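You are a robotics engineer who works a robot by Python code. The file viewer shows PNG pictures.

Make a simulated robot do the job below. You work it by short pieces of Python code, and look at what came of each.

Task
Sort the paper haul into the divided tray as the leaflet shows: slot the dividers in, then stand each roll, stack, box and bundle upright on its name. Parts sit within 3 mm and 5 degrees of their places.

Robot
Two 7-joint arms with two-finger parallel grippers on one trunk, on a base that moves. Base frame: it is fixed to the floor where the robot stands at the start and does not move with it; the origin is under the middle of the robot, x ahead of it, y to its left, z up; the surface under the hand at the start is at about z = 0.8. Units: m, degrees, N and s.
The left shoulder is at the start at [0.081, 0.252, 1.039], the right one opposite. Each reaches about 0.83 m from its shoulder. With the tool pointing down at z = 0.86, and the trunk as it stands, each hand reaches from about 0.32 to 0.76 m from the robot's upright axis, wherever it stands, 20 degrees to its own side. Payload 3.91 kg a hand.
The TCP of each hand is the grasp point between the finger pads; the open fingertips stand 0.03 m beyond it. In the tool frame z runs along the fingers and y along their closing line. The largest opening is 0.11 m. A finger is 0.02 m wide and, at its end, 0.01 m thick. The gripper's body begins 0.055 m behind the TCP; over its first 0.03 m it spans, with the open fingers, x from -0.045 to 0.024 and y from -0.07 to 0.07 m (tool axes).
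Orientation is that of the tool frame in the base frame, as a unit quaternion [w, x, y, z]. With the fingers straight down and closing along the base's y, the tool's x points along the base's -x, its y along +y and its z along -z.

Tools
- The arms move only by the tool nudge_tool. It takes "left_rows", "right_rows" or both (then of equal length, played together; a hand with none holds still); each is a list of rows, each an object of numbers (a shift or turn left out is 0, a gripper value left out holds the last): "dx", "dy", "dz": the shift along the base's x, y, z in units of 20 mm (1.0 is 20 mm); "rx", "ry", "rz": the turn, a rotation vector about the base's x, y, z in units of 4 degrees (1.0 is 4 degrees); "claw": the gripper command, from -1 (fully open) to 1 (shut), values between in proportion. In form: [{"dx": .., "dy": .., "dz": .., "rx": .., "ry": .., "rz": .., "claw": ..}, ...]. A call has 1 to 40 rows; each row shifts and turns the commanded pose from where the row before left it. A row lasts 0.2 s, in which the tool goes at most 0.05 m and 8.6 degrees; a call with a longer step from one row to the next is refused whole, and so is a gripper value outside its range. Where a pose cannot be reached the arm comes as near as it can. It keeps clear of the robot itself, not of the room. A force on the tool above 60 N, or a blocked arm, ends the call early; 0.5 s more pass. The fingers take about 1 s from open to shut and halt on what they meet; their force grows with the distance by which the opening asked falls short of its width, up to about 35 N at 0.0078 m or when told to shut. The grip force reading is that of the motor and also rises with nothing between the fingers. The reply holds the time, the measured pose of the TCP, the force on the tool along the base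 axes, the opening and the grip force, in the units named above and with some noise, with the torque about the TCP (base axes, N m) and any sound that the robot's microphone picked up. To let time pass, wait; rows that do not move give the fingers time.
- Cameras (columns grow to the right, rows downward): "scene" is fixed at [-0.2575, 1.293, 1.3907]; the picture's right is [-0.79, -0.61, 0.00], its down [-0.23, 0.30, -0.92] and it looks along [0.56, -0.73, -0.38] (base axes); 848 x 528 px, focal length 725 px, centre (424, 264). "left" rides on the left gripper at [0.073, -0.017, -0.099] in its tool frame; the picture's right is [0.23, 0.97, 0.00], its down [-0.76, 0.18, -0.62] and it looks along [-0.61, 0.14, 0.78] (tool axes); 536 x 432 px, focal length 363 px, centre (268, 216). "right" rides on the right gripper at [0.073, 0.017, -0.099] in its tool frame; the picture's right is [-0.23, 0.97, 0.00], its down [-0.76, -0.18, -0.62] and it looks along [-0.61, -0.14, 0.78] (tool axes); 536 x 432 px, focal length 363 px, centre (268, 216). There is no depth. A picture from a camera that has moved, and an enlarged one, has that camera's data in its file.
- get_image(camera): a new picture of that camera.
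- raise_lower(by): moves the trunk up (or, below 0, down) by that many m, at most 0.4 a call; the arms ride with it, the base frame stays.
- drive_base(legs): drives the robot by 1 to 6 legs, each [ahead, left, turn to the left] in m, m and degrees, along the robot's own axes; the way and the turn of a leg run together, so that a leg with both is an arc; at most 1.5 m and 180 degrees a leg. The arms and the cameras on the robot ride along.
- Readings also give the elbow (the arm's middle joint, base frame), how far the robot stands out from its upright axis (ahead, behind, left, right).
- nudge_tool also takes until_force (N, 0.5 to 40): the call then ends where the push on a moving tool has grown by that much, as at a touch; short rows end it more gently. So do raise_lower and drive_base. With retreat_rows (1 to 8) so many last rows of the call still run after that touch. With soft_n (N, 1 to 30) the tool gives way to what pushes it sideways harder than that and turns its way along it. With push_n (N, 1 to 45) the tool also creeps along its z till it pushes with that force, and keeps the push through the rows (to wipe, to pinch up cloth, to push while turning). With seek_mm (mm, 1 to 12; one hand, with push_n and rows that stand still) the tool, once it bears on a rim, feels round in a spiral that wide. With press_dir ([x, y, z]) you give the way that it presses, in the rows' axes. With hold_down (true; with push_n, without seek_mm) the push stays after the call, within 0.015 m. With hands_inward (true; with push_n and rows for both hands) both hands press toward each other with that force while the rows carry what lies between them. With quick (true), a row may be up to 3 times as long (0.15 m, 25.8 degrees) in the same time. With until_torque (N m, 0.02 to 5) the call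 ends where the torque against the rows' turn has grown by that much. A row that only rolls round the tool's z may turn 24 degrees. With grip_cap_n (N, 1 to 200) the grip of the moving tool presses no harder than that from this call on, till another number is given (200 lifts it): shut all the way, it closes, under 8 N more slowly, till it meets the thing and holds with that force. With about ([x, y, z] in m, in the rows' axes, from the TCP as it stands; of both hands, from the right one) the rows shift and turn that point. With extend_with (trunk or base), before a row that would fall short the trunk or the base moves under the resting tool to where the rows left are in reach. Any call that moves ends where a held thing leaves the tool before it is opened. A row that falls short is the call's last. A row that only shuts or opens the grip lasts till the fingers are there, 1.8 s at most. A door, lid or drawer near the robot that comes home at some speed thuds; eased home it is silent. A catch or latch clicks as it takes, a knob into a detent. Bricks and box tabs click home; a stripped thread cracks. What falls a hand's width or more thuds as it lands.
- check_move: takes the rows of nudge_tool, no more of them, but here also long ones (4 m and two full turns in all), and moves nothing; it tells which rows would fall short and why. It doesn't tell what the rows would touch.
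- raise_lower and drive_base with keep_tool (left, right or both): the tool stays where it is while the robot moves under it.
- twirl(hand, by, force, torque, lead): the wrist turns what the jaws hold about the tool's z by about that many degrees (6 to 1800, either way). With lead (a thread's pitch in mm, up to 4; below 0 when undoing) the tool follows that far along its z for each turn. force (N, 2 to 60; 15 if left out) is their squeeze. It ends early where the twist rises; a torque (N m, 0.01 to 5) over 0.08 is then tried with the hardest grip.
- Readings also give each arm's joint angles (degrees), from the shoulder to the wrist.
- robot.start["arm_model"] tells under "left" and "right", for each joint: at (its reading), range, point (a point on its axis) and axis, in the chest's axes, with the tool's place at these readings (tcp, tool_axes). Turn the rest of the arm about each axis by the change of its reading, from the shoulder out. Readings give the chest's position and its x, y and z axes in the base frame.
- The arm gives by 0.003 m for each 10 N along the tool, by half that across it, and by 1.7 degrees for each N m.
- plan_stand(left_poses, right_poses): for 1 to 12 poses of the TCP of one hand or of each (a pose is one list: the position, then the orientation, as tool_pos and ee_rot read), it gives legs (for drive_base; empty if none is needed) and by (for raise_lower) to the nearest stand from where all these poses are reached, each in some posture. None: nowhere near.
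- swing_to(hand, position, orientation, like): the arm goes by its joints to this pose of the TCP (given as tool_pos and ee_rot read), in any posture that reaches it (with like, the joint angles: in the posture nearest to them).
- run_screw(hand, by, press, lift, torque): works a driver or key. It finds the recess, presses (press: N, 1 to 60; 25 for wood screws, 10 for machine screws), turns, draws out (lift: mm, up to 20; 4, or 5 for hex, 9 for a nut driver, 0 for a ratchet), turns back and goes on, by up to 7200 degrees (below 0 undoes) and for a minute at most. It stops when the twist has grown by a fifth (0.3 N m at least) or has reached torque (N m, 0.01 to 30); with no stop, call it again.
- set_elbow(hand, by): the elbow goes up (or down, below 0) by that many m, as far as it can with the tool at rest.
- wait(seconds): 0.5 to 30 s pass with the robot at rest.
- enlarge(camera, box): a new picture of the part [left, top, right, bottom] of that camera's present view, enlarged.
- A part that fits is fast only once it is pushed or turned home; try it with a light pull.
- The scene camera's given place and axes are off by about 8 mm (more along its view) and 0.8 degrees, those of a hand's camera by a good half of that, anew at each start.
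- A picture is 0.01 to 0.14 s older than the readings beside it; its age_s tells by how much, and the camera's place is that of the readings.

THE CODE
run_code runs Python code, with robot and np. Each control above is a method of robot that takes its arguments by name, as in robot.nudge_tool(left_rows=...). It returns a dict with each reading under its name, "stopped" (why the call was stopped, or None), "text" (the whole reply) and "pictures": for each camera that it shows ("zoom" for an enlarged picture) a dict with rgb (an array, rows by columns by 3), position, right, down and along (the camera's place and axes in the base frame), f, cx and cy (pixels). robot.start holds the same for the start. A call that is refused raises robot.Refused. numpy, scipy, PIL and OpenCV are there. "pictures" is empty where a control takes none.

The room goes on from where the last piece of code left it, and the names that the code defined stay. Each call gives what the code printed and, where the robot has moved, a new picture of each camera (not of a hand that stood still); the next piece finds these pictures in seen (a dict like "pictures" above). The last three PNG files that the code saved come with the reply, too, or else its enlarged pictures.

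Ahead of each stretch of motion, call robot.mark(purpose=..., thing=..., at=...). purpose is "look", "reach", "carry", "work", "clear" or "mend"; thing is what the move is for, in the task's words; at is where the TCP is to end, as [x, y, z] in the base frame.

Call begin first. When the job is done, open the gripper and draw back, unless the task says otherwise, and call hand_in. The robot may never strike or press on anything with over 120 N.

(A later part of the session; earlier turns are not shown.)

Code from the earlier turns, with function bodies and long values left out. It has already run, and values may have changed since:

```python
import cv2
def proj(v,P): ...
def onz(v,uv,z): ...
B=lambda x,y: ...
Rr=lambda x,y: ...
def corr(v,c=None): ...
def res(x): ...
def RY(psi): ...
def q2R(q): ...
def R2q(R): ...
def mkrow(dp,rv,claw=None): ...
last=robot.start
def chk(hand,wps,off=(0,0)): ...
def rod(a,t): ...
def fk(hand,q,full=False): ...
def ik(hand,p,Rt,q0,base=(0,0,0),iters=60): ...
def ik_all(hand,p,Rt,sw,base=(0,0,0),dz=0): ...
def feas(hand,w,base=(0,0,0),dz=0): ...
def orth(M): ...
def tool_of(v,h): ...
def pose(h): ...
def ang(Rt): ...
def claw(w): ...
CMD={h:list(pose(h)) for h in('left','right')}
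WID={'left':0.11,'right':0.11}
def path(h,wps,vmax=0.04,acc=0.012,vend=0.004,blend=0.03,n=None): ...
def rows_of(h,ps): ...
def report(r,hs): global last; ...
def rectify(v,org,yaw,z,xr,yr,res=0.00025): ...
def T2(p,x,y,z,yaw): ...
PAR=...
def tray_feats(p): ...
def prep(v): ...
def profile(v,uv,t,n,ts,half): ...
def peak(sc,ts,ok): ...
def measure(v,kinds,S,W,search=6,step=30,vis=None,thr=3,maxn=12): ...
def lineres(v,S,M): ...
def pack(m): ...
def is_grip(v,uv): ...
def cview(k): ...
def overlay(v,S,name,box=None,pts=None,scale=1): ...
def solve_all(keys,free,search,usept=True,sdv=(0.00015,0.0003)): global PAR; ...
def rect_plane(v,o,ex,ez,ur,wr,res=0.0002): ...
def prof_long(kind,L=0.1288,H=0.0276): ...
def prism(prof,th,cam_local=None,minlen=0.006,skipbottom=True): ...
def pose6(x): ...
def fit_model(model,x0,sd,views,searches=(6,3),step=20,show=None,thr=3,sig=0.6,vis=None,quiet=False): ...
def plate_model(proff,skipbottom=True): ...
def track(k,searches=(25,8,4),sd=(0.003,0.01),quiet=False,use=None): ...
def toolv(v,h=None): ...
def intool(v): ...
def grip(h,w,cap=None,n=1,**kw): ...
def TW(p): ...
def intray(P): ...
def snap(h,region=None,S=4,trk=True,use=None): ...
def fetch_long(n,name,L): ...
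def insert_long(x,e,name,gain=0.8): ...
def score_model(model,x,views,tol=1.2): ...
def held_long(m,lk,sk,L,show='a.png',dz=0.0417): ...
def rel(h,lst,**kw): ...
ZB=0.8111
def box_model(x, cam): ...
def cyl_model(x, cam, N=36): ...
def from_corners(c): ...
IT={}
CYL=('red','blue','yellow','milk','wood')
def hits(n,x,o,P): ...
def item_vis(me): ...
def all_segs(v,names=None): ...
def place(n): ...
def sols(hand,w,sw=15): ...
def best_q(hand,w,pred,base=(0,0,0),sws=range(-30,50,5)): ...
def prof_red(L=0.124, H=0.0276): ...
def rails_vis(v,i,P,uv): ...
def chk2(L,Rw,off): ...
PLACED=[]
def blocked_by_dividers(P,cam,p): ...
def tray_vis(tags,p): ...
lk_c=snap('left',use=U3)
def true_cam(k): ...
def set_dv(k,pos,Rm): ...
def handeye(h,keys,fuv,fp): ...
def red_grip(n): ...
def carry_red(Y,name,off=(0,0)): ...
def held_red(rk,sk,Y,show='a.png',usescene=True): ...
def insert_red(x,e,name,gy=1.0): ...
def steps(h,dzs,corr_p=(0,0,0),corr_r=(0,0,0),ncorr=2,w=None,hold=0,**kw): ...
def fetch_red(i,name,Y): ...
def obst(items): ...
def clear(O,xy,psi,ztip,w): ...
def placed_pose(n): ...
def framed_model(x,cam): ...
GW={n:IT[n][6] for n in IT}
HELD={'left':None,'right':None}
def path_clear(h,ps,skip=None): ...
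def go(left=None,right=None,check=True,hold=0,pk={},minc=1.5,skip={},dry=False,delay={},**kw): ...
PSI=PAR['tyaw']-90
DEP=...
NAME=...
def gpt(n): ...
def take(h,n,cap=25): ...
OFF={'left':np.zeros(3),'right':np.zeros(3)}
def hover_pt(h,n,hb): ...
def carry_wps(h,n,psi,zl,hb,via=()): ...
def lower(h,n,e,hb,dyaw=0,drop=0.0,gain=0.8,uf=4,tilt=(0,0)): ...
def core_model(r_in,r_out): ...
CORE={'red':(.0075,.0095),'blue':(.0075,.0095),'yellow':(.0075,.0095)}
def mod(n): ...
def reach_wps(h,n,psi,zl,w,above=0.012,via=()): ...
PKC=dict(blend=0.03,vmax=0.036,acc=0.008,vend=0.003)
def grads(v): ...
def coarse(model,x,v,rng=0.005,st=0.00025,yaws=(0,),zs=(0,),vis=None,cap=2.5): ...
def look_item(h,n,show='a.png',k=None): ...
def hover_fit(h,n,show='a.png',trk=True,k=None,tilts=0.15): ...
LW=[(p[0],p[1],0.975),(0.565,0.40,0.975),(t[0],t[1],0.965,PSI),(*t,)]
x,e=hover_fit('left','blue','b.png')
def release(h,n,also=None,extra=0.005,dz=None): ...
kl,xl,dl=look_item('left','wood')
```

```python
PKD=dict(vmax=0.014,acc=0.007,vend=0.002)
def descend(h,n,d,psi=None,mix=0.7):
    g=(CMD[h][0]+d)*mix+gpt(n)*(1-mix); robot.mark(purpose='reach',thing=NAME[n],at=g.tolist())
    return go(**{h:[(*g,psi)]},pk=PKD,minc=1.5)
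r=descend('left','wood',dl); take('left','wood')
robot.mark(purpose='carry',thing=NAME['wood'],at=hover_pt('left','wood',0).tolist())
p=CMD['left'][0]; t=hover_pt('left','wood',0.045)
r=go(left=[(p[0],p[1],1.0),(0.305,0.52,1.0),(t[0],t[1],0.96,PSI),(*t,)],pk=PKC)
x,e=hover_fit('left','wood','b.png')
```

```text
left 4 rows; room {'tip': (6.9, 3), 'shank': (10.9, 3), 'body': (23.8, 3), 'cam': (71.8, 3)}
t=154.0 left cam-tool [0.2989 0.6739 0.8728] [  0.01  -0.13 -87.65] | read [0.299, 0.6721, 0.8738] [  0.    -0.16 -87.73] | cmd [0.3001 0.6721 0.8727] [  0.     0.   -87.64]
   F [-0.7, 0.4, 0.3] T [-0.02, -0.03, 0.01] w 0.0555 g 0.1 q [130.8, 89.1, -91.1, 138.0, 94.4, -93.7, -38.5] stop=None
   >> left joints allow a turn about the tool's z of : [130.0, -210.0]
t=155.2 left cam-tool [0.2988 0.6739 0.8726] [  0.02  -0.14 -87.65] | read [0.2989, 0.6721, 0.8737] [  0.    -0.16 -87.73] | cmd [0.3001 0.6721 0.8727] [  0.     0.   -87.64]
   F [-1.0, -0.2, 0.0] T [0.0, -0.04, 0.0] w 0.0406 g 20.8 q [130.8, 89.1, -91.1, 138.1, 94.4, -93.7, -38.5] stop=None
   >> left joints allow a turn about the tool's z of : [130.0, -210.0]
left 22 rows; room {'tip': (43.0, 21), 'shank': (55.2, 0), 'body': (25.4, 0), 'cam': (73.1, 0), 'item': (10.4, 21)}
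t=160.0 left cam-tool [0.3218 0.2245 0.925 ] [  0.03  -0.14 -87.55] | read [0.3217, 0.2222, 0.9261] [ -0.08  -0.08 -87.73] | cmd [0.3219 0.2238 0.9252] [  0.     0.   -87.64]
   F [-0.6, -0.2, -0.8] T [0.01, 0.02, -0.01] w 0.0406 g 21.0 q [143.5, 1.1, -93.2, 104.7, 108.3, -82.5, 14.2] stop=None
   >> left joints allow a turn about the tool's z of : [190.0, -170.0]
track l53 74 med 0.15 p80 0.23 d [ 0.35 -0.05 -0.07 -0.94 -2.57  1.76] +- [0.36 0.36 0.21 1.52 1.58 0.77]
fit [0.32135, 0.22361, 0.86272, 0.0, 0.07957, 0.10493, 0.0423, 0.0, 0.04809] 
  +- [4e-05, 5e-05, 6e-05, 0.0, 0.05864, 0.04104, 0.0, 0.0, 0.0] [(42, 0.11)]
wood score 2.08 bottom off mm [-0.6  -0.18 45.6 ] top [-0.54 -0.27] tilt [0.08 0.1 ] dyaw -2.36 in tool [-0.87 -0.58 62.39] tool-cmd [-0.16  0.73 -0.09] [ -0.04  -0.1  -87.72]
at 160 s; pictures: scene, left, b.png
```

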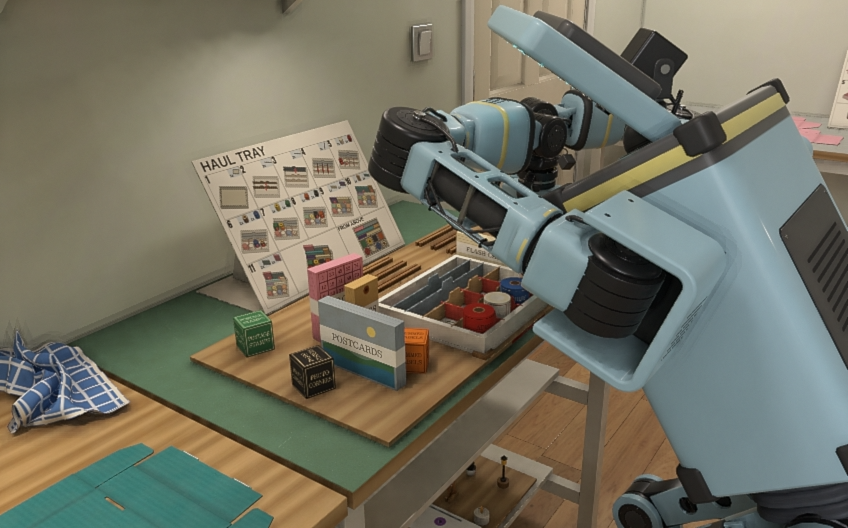

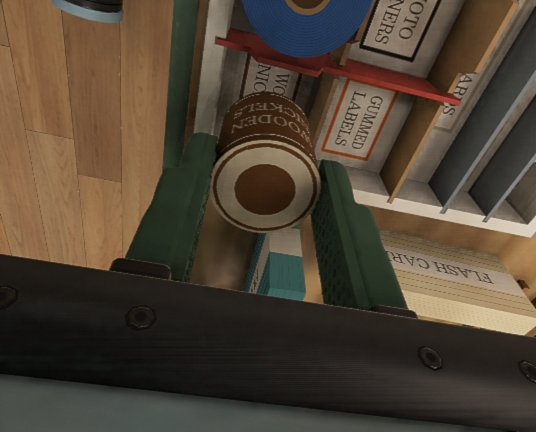

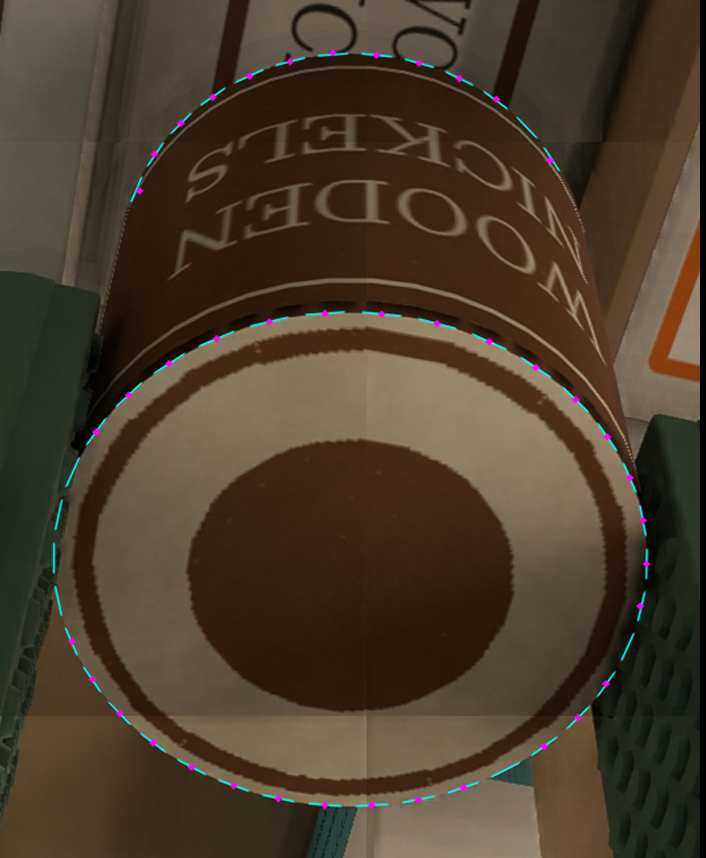

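```python
r=lower('left','wood',e,0.0453,gain=1.0)
x,e=hover_fit('left','wood','b.png')
kr,xr,dr=look_item('right','yellow',show=None)
```

```text
t=163.0 left cam-tool [0.3218 0.2247 0.8791] [ -0.05  -0.09 -87.58] | read [0.3217, 0.2235, 0.8794] [  0.    -0.16 -87.73] | cmd [0.3225 0.224  0.8784] [  0.     0.   -87.64]
   F [-0.2, 0.8, 0.1] T [-0.04, 0.0, 0.03] w 0.0406 g 20.7 q [139.9, 0.5, -97.8, 106.2, 103.5, -78.5, 15.7] stop=None
   >> left joints allow a turn about the tool's z of : [190.0, -170.0]
went down 0.0467 of 0.0453
track l54 53 med 0.06 p80 0.28 d [ 0.37 -0.47 -0.17  0.23 -0.57  2.42] +- [0.3  0.3  0.15 1.59 1.61 0.48]
fit [0.32166, 0.22416, 0.8164, 0.0, -0.00163, 0.00692, 0.0423, 0.0, 0.04809] 
  +- [8e-05, 0.00014, 0.0001, 0.0, 0.09507, 0.10319, 0.0, 0.0, 0.0] [(31, 0.06)]
wood score 2.35 bottom off mm [-0.27  0.36 -0.72] top [-0.27  0.35] tilt [-0.    0.01] dyaw -2.36 in tool [-1.05 -0.51 62.53] tool-cmd [-0.57  1.24  0.52] [ -0.02  -0.15 -87.71]
fit [0.44385, 0.01289, 0.81246, 0.0, 0.0, 0.0, 0.0479, 0.0, 0.05382] 
  +- [4e-05, 2e-05, 8e-05, 0.0, 0.0, 0.0, 0.0, 0.0, 0.0] [(67, 0.31)]
yellow score 2.49 grip point from tool mm [ -2.2   0.4 -28.1] -> cmd [0.4418 0.0133 0.8779] planned [0.4439 0.0128 0.8779] yaw 0.0 tool yaw 2.34
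at 163 s; pictures: scene, left, b.png
```

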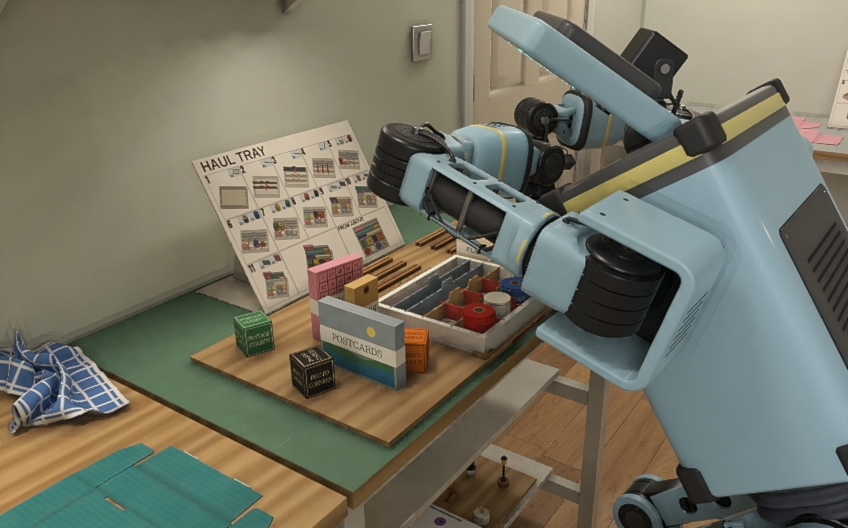

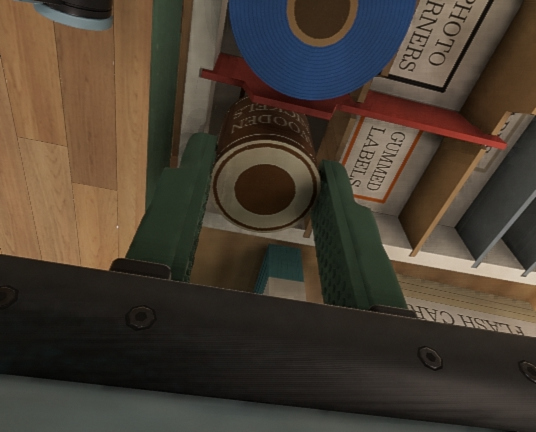

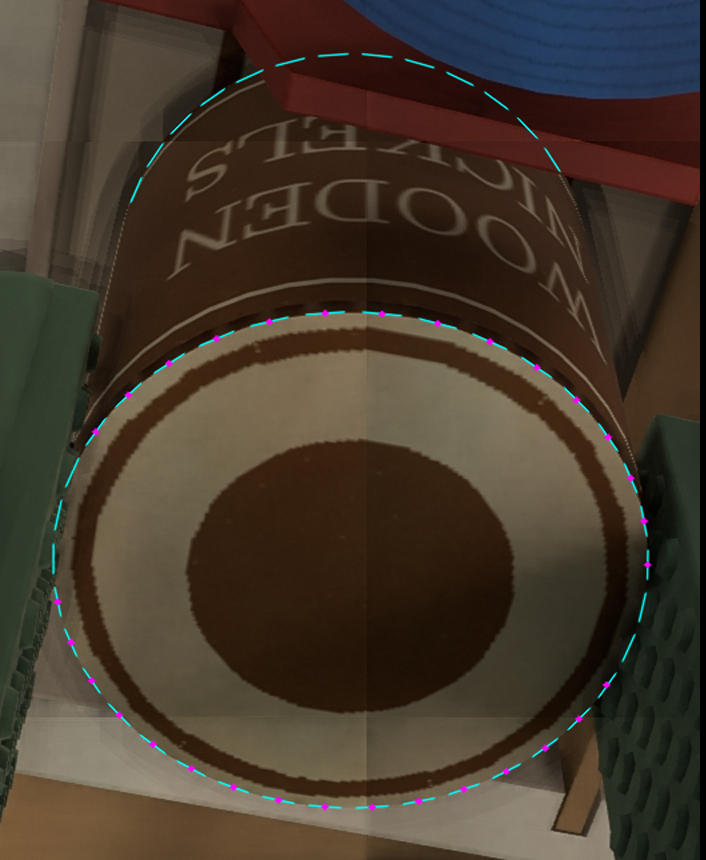

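```python
r=descend('right','yellow',dr)
robot.mark(purpose='clear',thing=NAME['wood'],at=[0.322,0.224,0.99])
r=release('left','wood',also=('right','yellow'),extra=0.006)
robot.mark(purpose='carry',thing=NAME['yellow'],at=hover_pt('right','yellow',0).tolist())
OFF['right']=np.array([-0.001,-0.0003,0])
r=go(left=reach_wps('left','green',IT['green'][3],0.995,0.061),right=carry_wps('right','yellow',PAR['tyaw'],0.985,0.046),pk={**PKC,'left':dict(vmax=0.04)},delay={'right':4})
x,e=hover_fit('right','yellow','b.png')
kl,xl,dl=look_item('left','green')
```

```text
right 5 rows; room {'tip': (7.4, 4), 'shank': (10.9, 4), 'body': (56.0, 4), 'cam': (55.3, 4)}
t=164.3 right cam-tool [0.4424 0.0134 0.8767] [ 0.06 -0.04  2.27] | read [0.444, 0.0141, 0.8782] [ 0.12 -0.11  2.29] | cmd [0.4424 0.0131 0.8779] [0.   0.   2.36]
   F [0.3, 0.1, 0.0] T [0.01, -0.04, 0.03] w 0.0624 g 0.1 q [123.8, 58.1, -84.2, 112.6, -87.8, 95.3, -127.7] stop=None
   >> right joints allow a turn about the tool's z of : [300.0, -40.0]
t=165.7 left cam-tool [0.3218 0.2247 0.8793] [ -0.06  -0.1  -87.58] | read [0.3217, 0.2234, 0.8796] [  0.    -0.16 -87.73] | cmd [0.3225 0.224  0.8784] [  0.     0.   -87.64]
   F [-0.1, 0.2, -0.1] T [0.0, 0.01, -0.01] w 0.0488 g 0.0 q [139.9, 0.5, -97.7, 106.2, 103.5, -78.5, 15.7] stop=None
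t=165.7 right cam-tool [0.4427 0.0136 0.8782] [ 0.03 -0.09  2.34] | read [0.4441, 0.0123, 0.8786] [ 0.12 -0.11  2.29] | cmd [0.4424 0.0131 0.8779] [0.   0.   2.36]
   F [-0.5, -0.5, -0.2] T [-0.01, 0.02, 0.0] w 0.0465 g 20.4 q [123.8, 58.1, -84.1, 112.6, -87.8, 95.3, -127.7] stop=None
   >> left joints allow a turn about the tool's z of : [190.0, -170.0]
   >> right joints allow a turn about the tool's z of : [300.0, -40.0]
left 23 rows; room {'tip': (4.4, 0), 'shank': (12.4, 0), 'body': (29.7, 22), 'cam': (57.1, 22)}
right 23 rows; room {'tip': (44.4, 22), 'shank': (59.9, 0), 'body': (56.0, 0), 'cam': (55.3, 0), 'item': (6.3, 22)}
hands apart 0.243
t=170.6 left cam-tool [0.5885 0.6429 0.9064] [  0.12   0.07 -19.94] | read [0.5888, 0.6412, 0.9069] [  0.13   0.09 -19.92] | cmd [0.5889 0.6435 0.9051] [  0.     0.   -19.84]
   F [0.3, -0.1, -0.2] T [-0.01, 0.0, -0.01] w 0.0608 g 0.1 q [137.7, 42.1, -104.1, 70.2, 101.2, -89.3, 6.9] stop=None
t=170.6 right cam-tool [0.3736 0.3513 0.9291] [ 0.1  -0.06  2.36] | read [0.3755, 0.3505, 0.9305] [ 0.12 -0.11  2.29] | cmd [0.3728 0.3515 0.9299] [0.   0.   2.36]
   F [0.4, -0.2, -0.4] T [0.0, -0.01, -0.03] w 0.0465 g 20.6 q [133.4, 6.0, -85.6, 100.1, -79.6, 93.5, -87.5] stop=None
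   >> left joints allow a turn about the tool's z of : [180.0, -170.0]
   >> right joints allow a turn about the tool's z of : [280.0, -80.0]
track r56 122 med 0.08 p80 0.27 d [ 0.57  0.81 -0.58 -0.6   0.39  1.01] +- [0.15 0.15 0.04 0.61 0.51 0.26]
fit [0.37392, 0.35205, 0.86357, 0.0, 0.11541, -0.0354, 0.0479, 0.0, 0.05382] 
  +- [4e-05, 4e-05, 6e-05, 0.0, 0.04028, 0.0495, 0.0, 0.0, 0.0] [(65, 0.27)]
yellow score 2.38 bottom off mm [ 0.17  0.27 46.46] top [0.28 0.3 ] tilt [ 0.12 -0.04] dyaw -2.36 in tool [ 0.27  0.07 66.58] tool-cmd [1.32 0.35 0.22] [ 0.15 -0.1   2.33]
fit [0.59117, 0.6412, 0.81218, -19.74203, 0.0, 0.0, 0.04656, 0.04631, 0.05299] 
  +- [0.00043, 0.00095, 0.00096, 0.26365, 0.0, 0.0, 0.0, 0.0, 0.0] [(7, 0.11)]
green score 2.49 grip point from tool mm [  2.6  -1.7 -28.2] -> cmd [0.5916 0.6419 0.8769] planned [0.5889 0.6435 0.8771] yaw -19.74 tool yaw -19.94
at 171 s; pictures: scene, right, left, b.png, a.png
```

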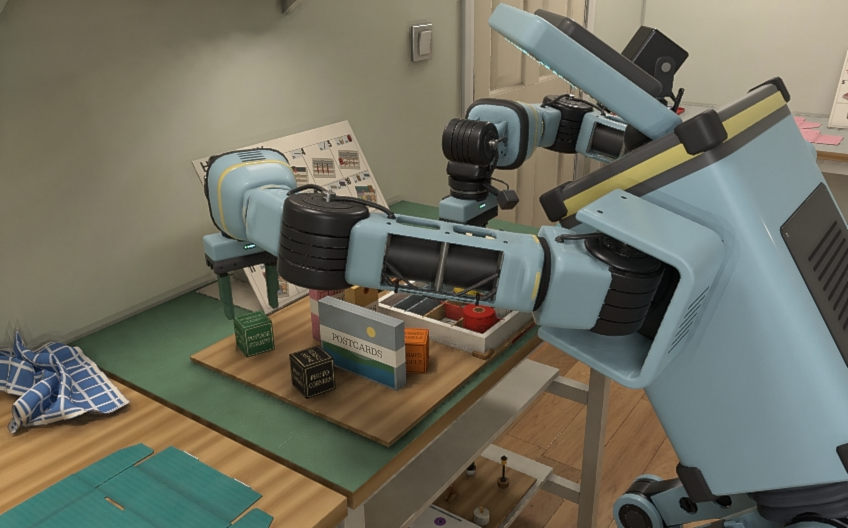

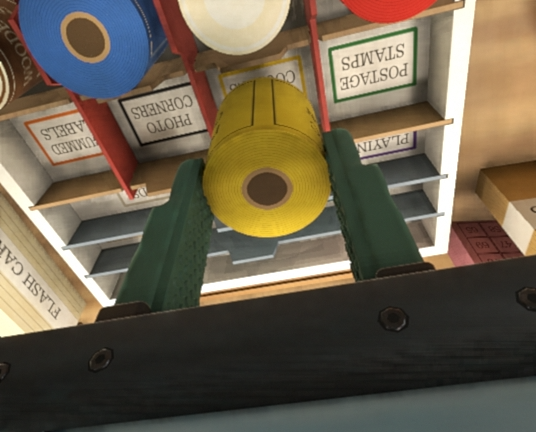

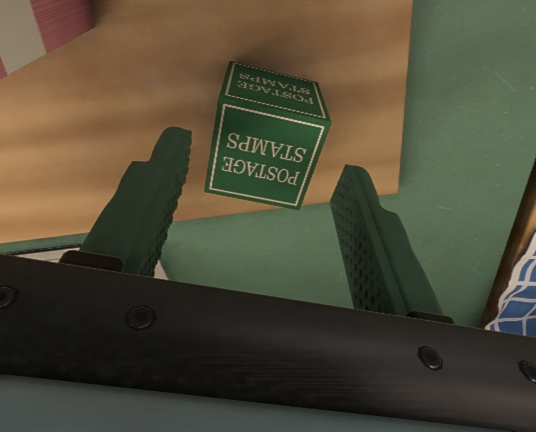

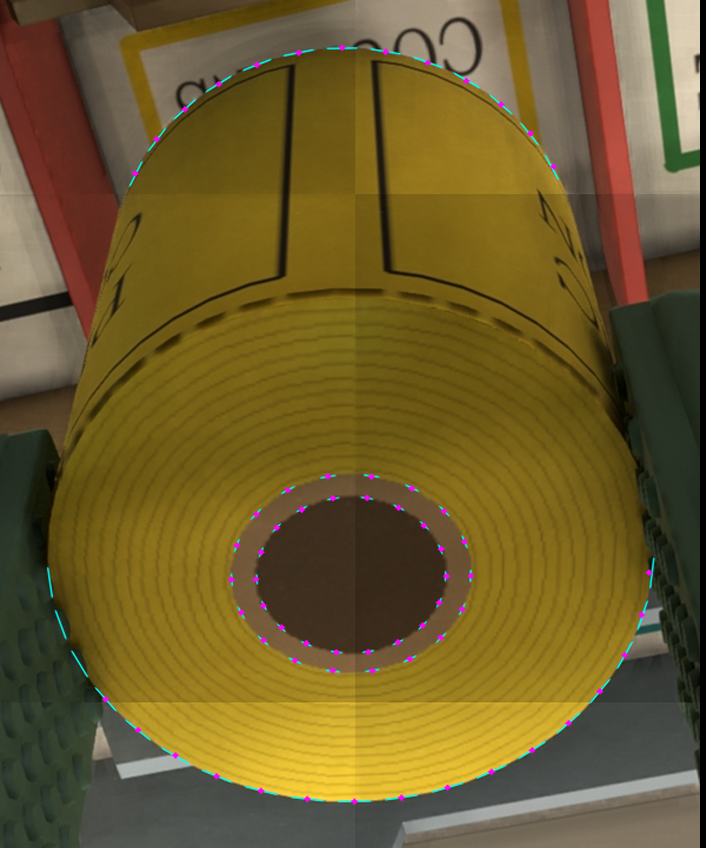

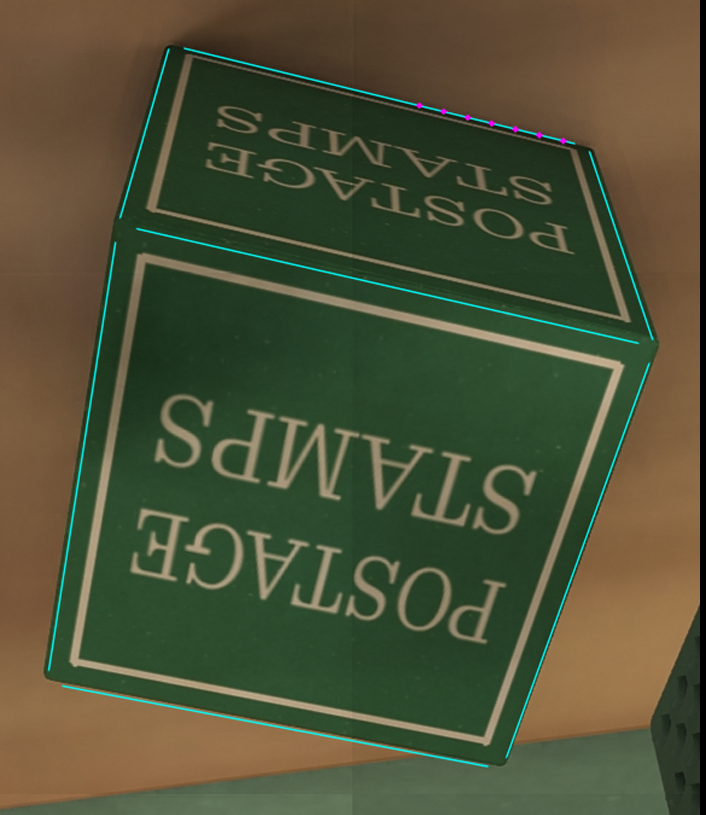

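```python
r=lower('right','yellow',e,0.0464)
x,e=hover_fit('right','yellow',None)
is_grip0=is_grip
def is_grip(v,uv):
    if v['cam']=='scene' or 'rd' not in v: return is_grip0(v,uv)
    key=id(v['rgb']); 
    if key not in GM:
        h=v['cam']; w=v['rd'][h+'_width']; vt=intool(v); m=np.zeros(v['rgb'].shape[:2],np.uint8); y0=-0.0004 if h=='left' else 0
        for s in(-1,1):
            for(z0,z1,th,hw) in((.003,.029,.0115,.0102),(-.055,.004,.018,.011)):
                P=[[a*hw,y0+s*(w/2+b),z] for a in(-1,1) for b in(0,th) for z in(z0,z1)]
                cv2.fillConvexPoly(m,cv2.convexHull(proj(vt,np.array(P)).astype(np.int32)),1)
        GM[key]=cv2.dilate(m,np.ones((25,25),np.uint8))
    u,w=uv/v['S']
    if v['cam']=='right': u=536-u
    return bool(w>250+u*0.148 or GM[key][int(uv[1]),int(uv[0])])
GM={}
FRM=[0.0212,0.0202]
def frame_model(x,cam):
    Rm,t=pose6(x); out={}; fo,fi=(x[9],x[10]) if len(x)>9 else FRM; h=x[8]; m=.002
    for nm,a in(('fo',fo),('fi',fi)):
        for s in(-1,1):
            out[nm,'x',s]=np.array([[s*a,-a+m,h],[s*a,a-m,h]])@Rm.T+t; out[nm,'y',s]=np.array([[-a+m,s*a,h],[a-m,s*a,h]])@Rm.T+t
    cl=None if cam is None else Rm.T@(cam-t)
    out.update({k:s for k,s in box_model(x,cam).items() if k[0] in('bx','by','v')})
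    return out
v=cview(kl); P=np.array([onz(v,uv,ZB+.0523) for uv in[(893,418),(1286,507),(1180,815),(837,751)]]) 
o=proj(v,np.array(list(box_model(xl,v['position']).values())).reshape(-1,3)).min(0)-40; sc=700/(np.ptp(proj(v,np.array(list(box_model(xl,v['position']).values())).reshape(-1,3))[:,0])+80)
P=np.array([onz(v,o+np.array(uv)/sc,ZB+.0523) for uv in[(139,253),(623,364),(490,746),(69,667)]]); print(from_corners(P))
x0=np.r_[from_corners(P[[0,3,2,1]])[:6],.048,.048,.0523,.0212,.0202]; print(x0)
xg=fit_model(frame_model,x0,[.001,.001,.001,.5,0,0,.001,.001,.001,.0005,.0005],[v],searches=(4,3,2),vis=item_vis('green'),thr=1.2,show='a.png')
```

```text
t=173.8 right cam-tool [0.3734 0.3503 0.8853] [ 0.06 -0.14  2.37] | read [0.3732, 0.3496, 0.8846] [ 0.12 -0.11  2.29] | cmd [0.3726 0.3513 0.882 ] [0.   0.   2.36]
   F [0.4, 0.4, 2.3] T [0.0, -0.03, 0.01] w 0.0465 g 20.6 q [129.2, 6.1, -89.2, 101.5, -84.4, 90.2, -86.8] stop=None
   >> right joints allow a turn about the tool's z of : [280.0, -80.0]
went down 0.0459 of 0.0464
track r58 81 med 0.09 p80 0.45 d [ 1.72 -0.45  1.01  0.33  1.14  1.92] +- [0.12 0.16 0.04 0.83 0.52 0.24]
fit [0.37416, 0.35237, 0.81741, 0.0, -0.08401, -0.01805, 0.0479, 0.0, 0.05382] 
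  +- [0.00017, 9e-05, 0.00013, 0.0, 0.10844, 0.0974, 0.0, 0.0, 0.0] [(52, 0.25)]
yellow score 2.44 bottom off mm [0.43 0.57 0.29] top [0.35 0.59] tilt [-0.08 -0.02] dyaw -2.36 in tool [-0.01  0.01 66.79] tool-cmd [1.36 0.88 2.16] [ 0.18 -0.15  2.33]
[np.float64(0.5919704924336471), np.float64(0.6411289028242296), 0.8111, np.float64(70.28221181264082), 0, 0, np.float64(0.04283659867191095), np.float64(0.04263917554974024), np.float64(0.05230000000000001)]
[  0.592    0.6411   0.8111 -19.7292   0.       0.       0.048    0.048    0.0523   0.0212   0.0202]
fit [0.59129, 0.64136, 0.81063, -19.85272, 0.0, 0.0, 0.04586, 0.0477, 0.0537, 0.02111, 0.02031] 
  +- [0.00035, 5e-05, 0.00083, 0.03678, 0.0, 0.0, 0.0003, 0.00021, 0.00033, 0.0001, 9e-05] [(121, 0.06)]
at 174 s; pictures: scene, right, a.png
```

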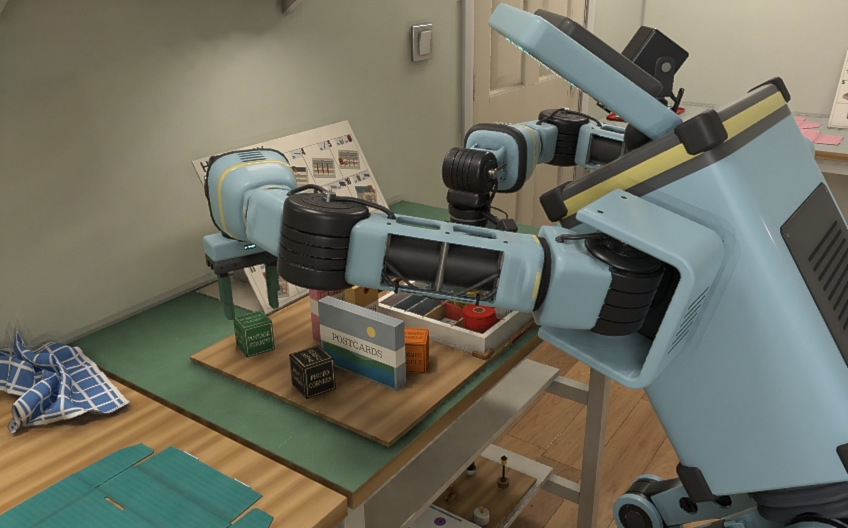

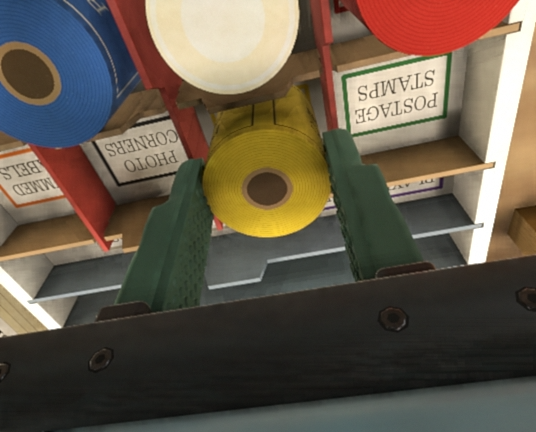

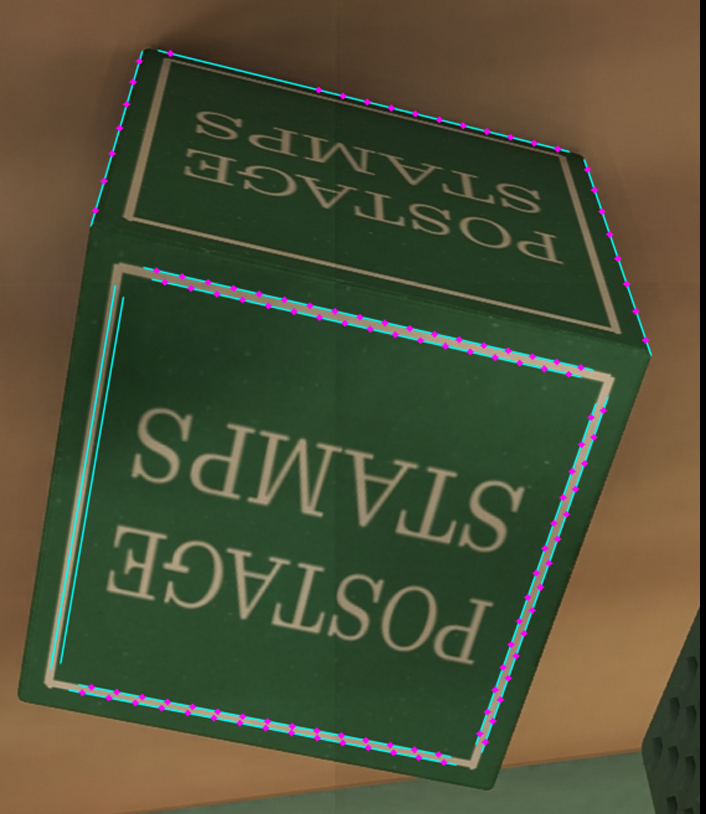

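```python
def frame_model(x,cam,own=True):
    Rm,t=pose6(x); out={}; fx,fy,fw=(x[9],x[10],x[11]) if len(x)>9 else FRM; h=x[8]; m=.002
    for nm,d in(('fo',0),('fi',fw)):
        for s in(-1,1):
            out[nm,'x',s]=np.array([[s*(fx-d),-fy+m,h],[s*(fx-d),fy-m,h]])@Rm.T+t; out[nm,'y',s]=np.array([[-fx+m,s*(fy-d),h],[fx-m,s*(fy-d),h]])@Rm.T+t
    cl=None if cam is None else Rm.T@(cam-t); hx,hy=x[6]/2,x[7]/2
    for k,s in box_model(x,cam).items():
        if cl is None: out[k]=s; continue
        vx=lambda s_:cl[0]*s_>hx; vy=lambda s_:cl[1]*s_>hy
        if k[0] in('bx','by') or (k[0]=='v' and vx(k[1])!=vy(k[2])) or (k[0]=='tx' and not vx(k[1])) or (k[0]=='ty' and not vy(k[1])): out[k]=s
    return out
x0=np.array([0.5918,0.6411,0.8111,-19.8,0,0,.047,.048,.0523,.0213,.0214,.0008])
xg=fit_model(frame_model,x0,[.001,.001,.001,.5,0,0,.001,.001,.0005,.0005,.0005,.0002],[v],searches=(3,3,2),vis=item_vis('green'),thr=1.2,show='a.png')
BX={}
for n,yaw in(('green',-19.8),('black',72),('orange',-58.6)):
    x0=np.r_[IT[n][:3],yaw,0,0,.0475,.0475,.0523,.0213,.0214,.0008]
    if n=='green': x0[:2]=[0.5915,0.6415]
    vv=[cview(k) for k in('l0',lk_c,'s0')]; x0,sc=coarse(frame_model,x0,vv[1] if n!='black' else vv[0],0.004,yaws=(-1,0,1),vis=item_vis(n))
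    BX[n]=fit_model(frame_model,x0,[.001,.001,0,.5,0,0,.001,.001,.001,.0005,.0005,0],vv,searches=(2.5,2,2),vis=item_vis(n),thr=1.2,show={'black':'b.png','orange':'c.png'}.get(n))
```

```text
fit [0.59262, 0.64099, 0.81066, -19.8686, 0.0, 0.0, 0.04772, 0.04811, 0.05115, 0.02149, 0.02169, 0.00082] 
  +- [0.00032, 4e-05, 0.00078, 0.02397, 0.0, 0.0, 0.0002, 0.00019, 0.00022, 9e-05, 9e-05, 1e-05] [(211, 0.04)]
fit [0.59197, 0.64184, 0.8111, -19.84463, 0.0, 0.0, 0.0473, 0.04773, 0.05208, 0.02131, 0.02151, 0.0008] 
  +- [4e-05, 1e-05, 0.0, 0.04867, 0.0, 0.0, 6e-05, 4e-05, 6e-05, 2e-05, 2e-05, 0.0] [(37, 0.35), (130, 0.19), (41, 0.45)]
fit [0.43056, 0.66885, 0.8111, 71.99355, 0.0, 0.0, 0.04543, 0.04794, 0.05152, 0.02133, 0.02153, 0.0008] 
  +- [3e-05, 4e-05, 0.0, 0.09783, 0.0, 0.0, 0.00014, 8e-05, 5e-05, 5e-05, 3e-05, 0.0] [(61, 0.36), (0, 0), (55, 0.67)]
fit [0.3523, 0.53566, 0.8111, -58.79219, 0.0, 0.0, 0.04768, 0.04735, 0.05202, 0.02129, 0.02148, 0.0008] 
  +- [2e-05, 3e-05, 0.0, 0.06404, 0.0, 0.0, 7e-05, 7e-05, 6e-05, 2e-05, 2e-05, 0.0] [(24, 0.33), (94, 0.13), (28, 0.89)]
at 174 s; pictures: a.png, b.png, c.png
```

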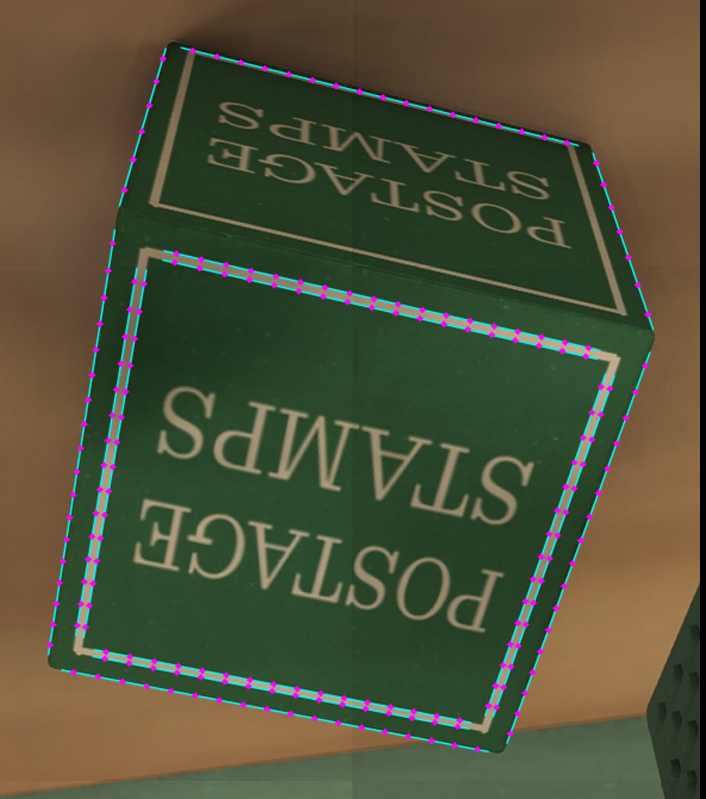

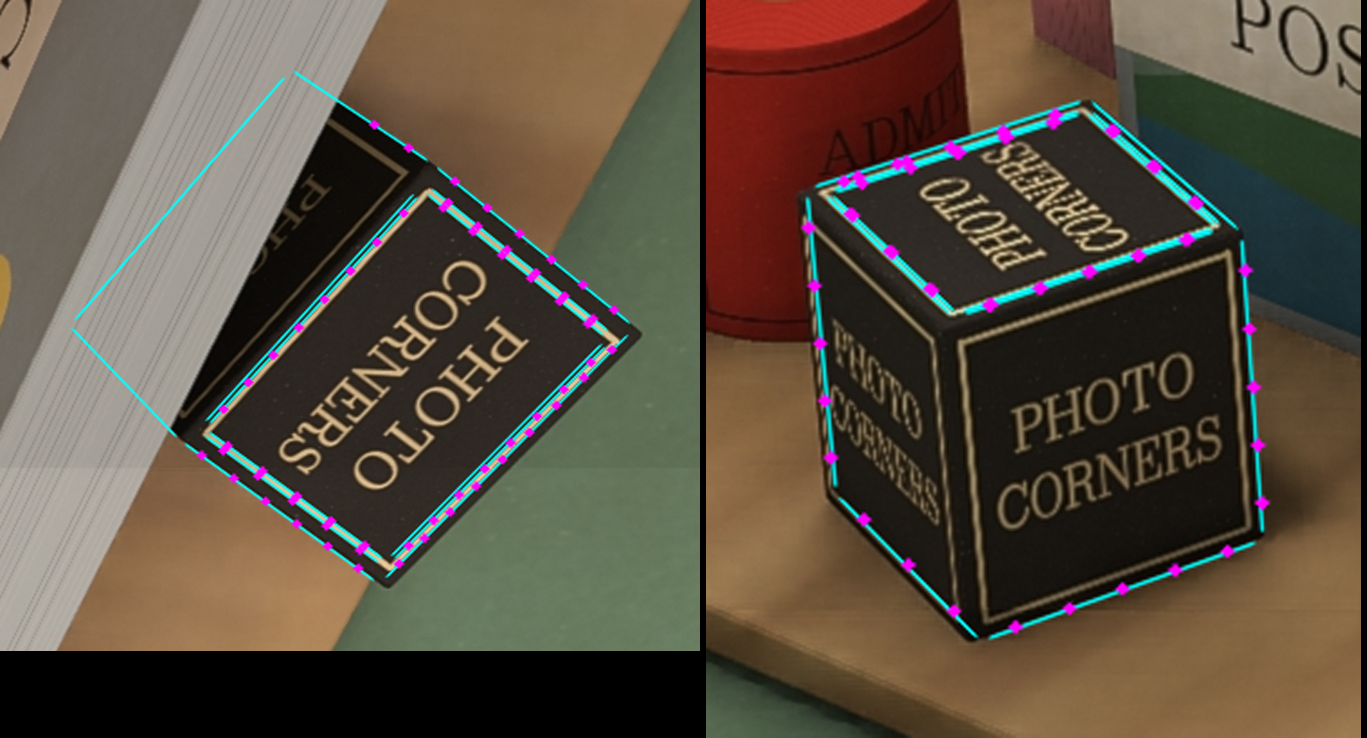

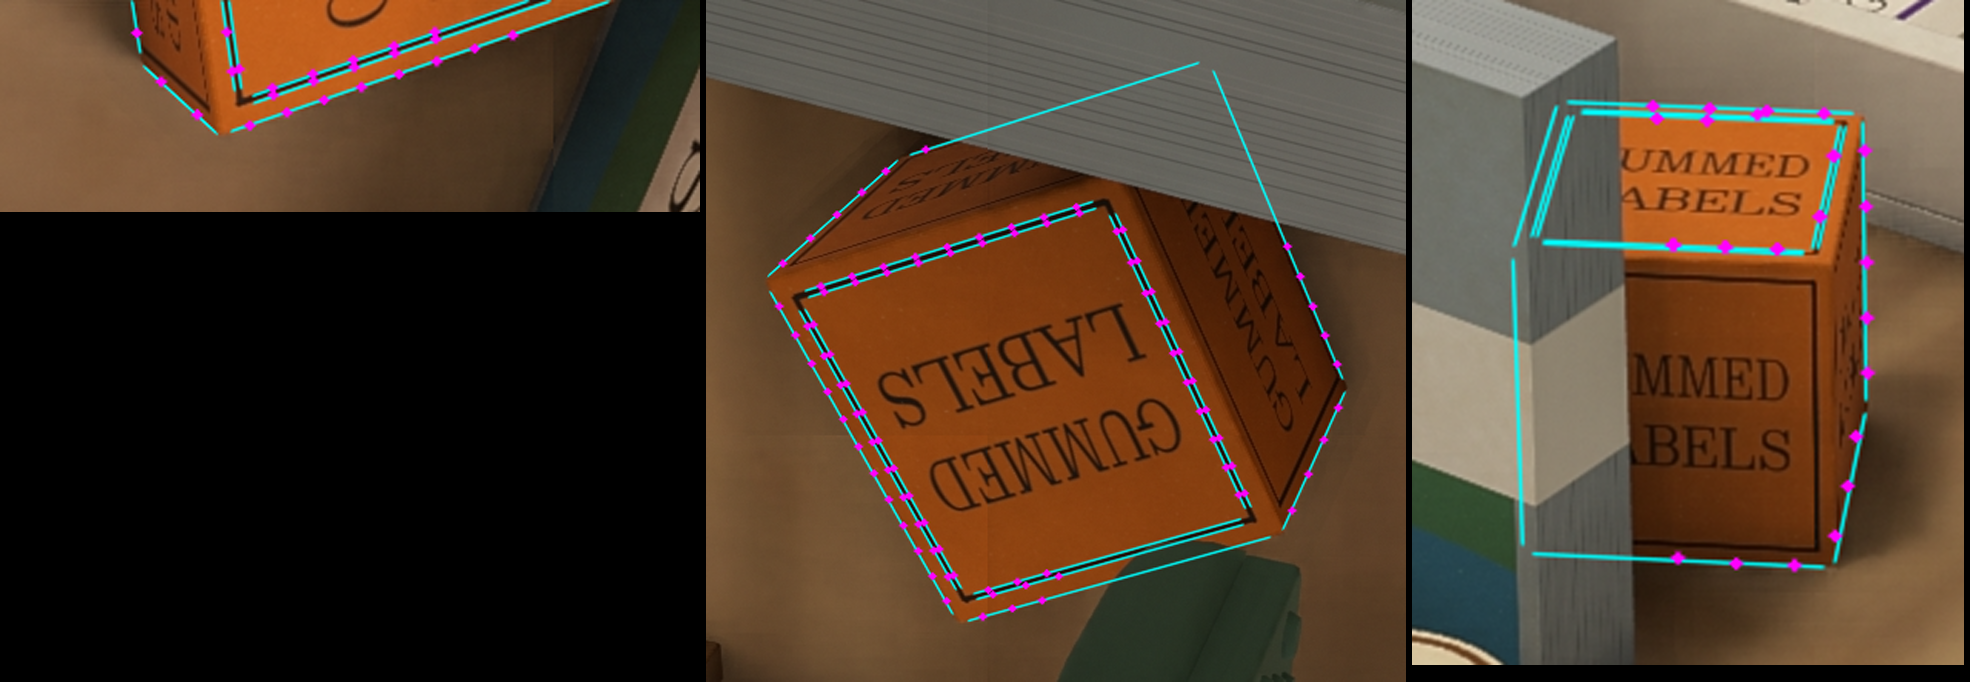

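```python
FRM=[0.0213,0.0215,0.0008]; BOXES=('green','black','orange')
for n in BOXES: IT[n]=np.r_[BX[n][:6],.0476,.0476,.052]; GW[n]=0.048
IT['black'][:2]=[0.4307,0.6697]
_bm=frame_model
def frame_model90(x,cam):
    y=np.array(x,float).copy(); y[3]-=90; return _bm(y,cam)
def mod(n): return core_model(*CORE[n]) if n in CORE else (cyl_model if n in CYL else (frame_model if n in BOXES else box_model))
kl,xl,dl=look_item('left','green',k=kl)
r=descend('left','green',dl)
robot.mark(purpose='clear',thing=NAME['yellow'],at=[0.373,0.351,0.97])
last['right_wrist_force']=[0,0,3]
r=release('right','yellow',also=('left','green'))
OFF['left']=np.array([0.0008,0,0])
robot.mark(purpose='carry',thing=NAME['green'],at=hover_pt('left','green',0).tolist())
p=CMD['left'][0]; t=hover_pt('left','green',0.046)
LW=[(p[0],p[1],1.025),(0.44,0.49,1.025),(t[0],t[1],0.99,PAR['tyaw']),(*t,)]
RW=reach_wps('right','play',IT['play'][3]-90,0.97,0.030,above=0.022)
go(left=LW,right=RW,pk={**PKC,'right':dict(vmax=0.04)},dry=True)
```

```text
fit [0.59194, 0.64107, 0.81102, -19.86193, 0.0, 0.0, 0.0476, 0.0476, 0.052] 
  +- [2e-05, 1e-05, 3e-05, 0.02553, 0.0, 0.0, 0.0, 0.0, 0.0] [(212, 0.09)]
green score 2.5 grip point from tool mm [  3.4  -1.8 -30.4] -> cmd [0.5923 0.6417 0.8747] planned [0.592  0.6418 0.8761] yaw -19.86 tool yaw -19.94
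left 5 rows; room {'tip': (6.4, 1), 'shank': (9.7, 4), 'body': (18.0, 4), 'cam': (36.8, 4)}
t=175.1 left cam-tool [0.5911 0.6425 0.8759] [  0.17   0.05 -19.87] | read [0.5921, 0.6395, 0.8753] [  0.13   0.09 -19.92] | cmd [0.5922 0.6418 0.8751] [  0.     0.   -19.84]
   F [-0.5, -0.4, 0.8] T [0.03, -0.01, 0.0] w 0.0608 g 0.1 q [134.4, 41.9, -104.0, 70.0, 99.7, -86.5, 6.9] stop=None
   >> left joints allow a turn about the tool's z of : [180.0, -170.0]
t=175.9 right cam-tool [0.3734 0.3504 0.8853] [ 0.08 -0.14  2.37] | read [0.3732, 0.3496, 0.8846] [ 0.12 -0.11  2.29] | cmd [0.3726 0.3513 0.8838] [0.   0.   2.36]
   F [-0.4, -0.6, 0.1] T [0.02, 0.0, -0.01] w 0.0526 g 0.2 q [129.2, 6.1, -89.2, 101.6, -84.4, 90.2, -86.8] stop=None
t=175.9 left cam-tool [0.5912 0.6424 0.8757] [  0.18   0.06 -19.87] | read [0.5921, 0.6394, 0.875] [  0.13   0.09 -19.92] | cmd [0.5922 0.6418 0.8751] [  0.     0.   -19.84]
   F [0.8, -0.3, -0.6] T [0.02, -0.01, 0.0] w 0.0464 g 21.8 q [134.4, 41.9, -104.0, 70.0, 99.7, -86.5, 7.0] stop=None
   >> left joints allow a turn about the tool's z of : [180.0, -170.0]
   >> right joints allow a turn about the tool's z of : [280.0, -80.0]
left 20 rows; room {'tip': (28.6, 19), 'shank': (49.8, 0), 'body': (18.0, 0), 'cam': (39.5, 0), 'item': (10.9, 18)}
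right 20 rows; room {'tip': (3.0, 0), 'shank': (11.6, 0), 'body': (70.2, 0), 'cam': (87.2, 0)}
hands apart 0.364
at 176 s; pictures: scene, right, left, a.png
```

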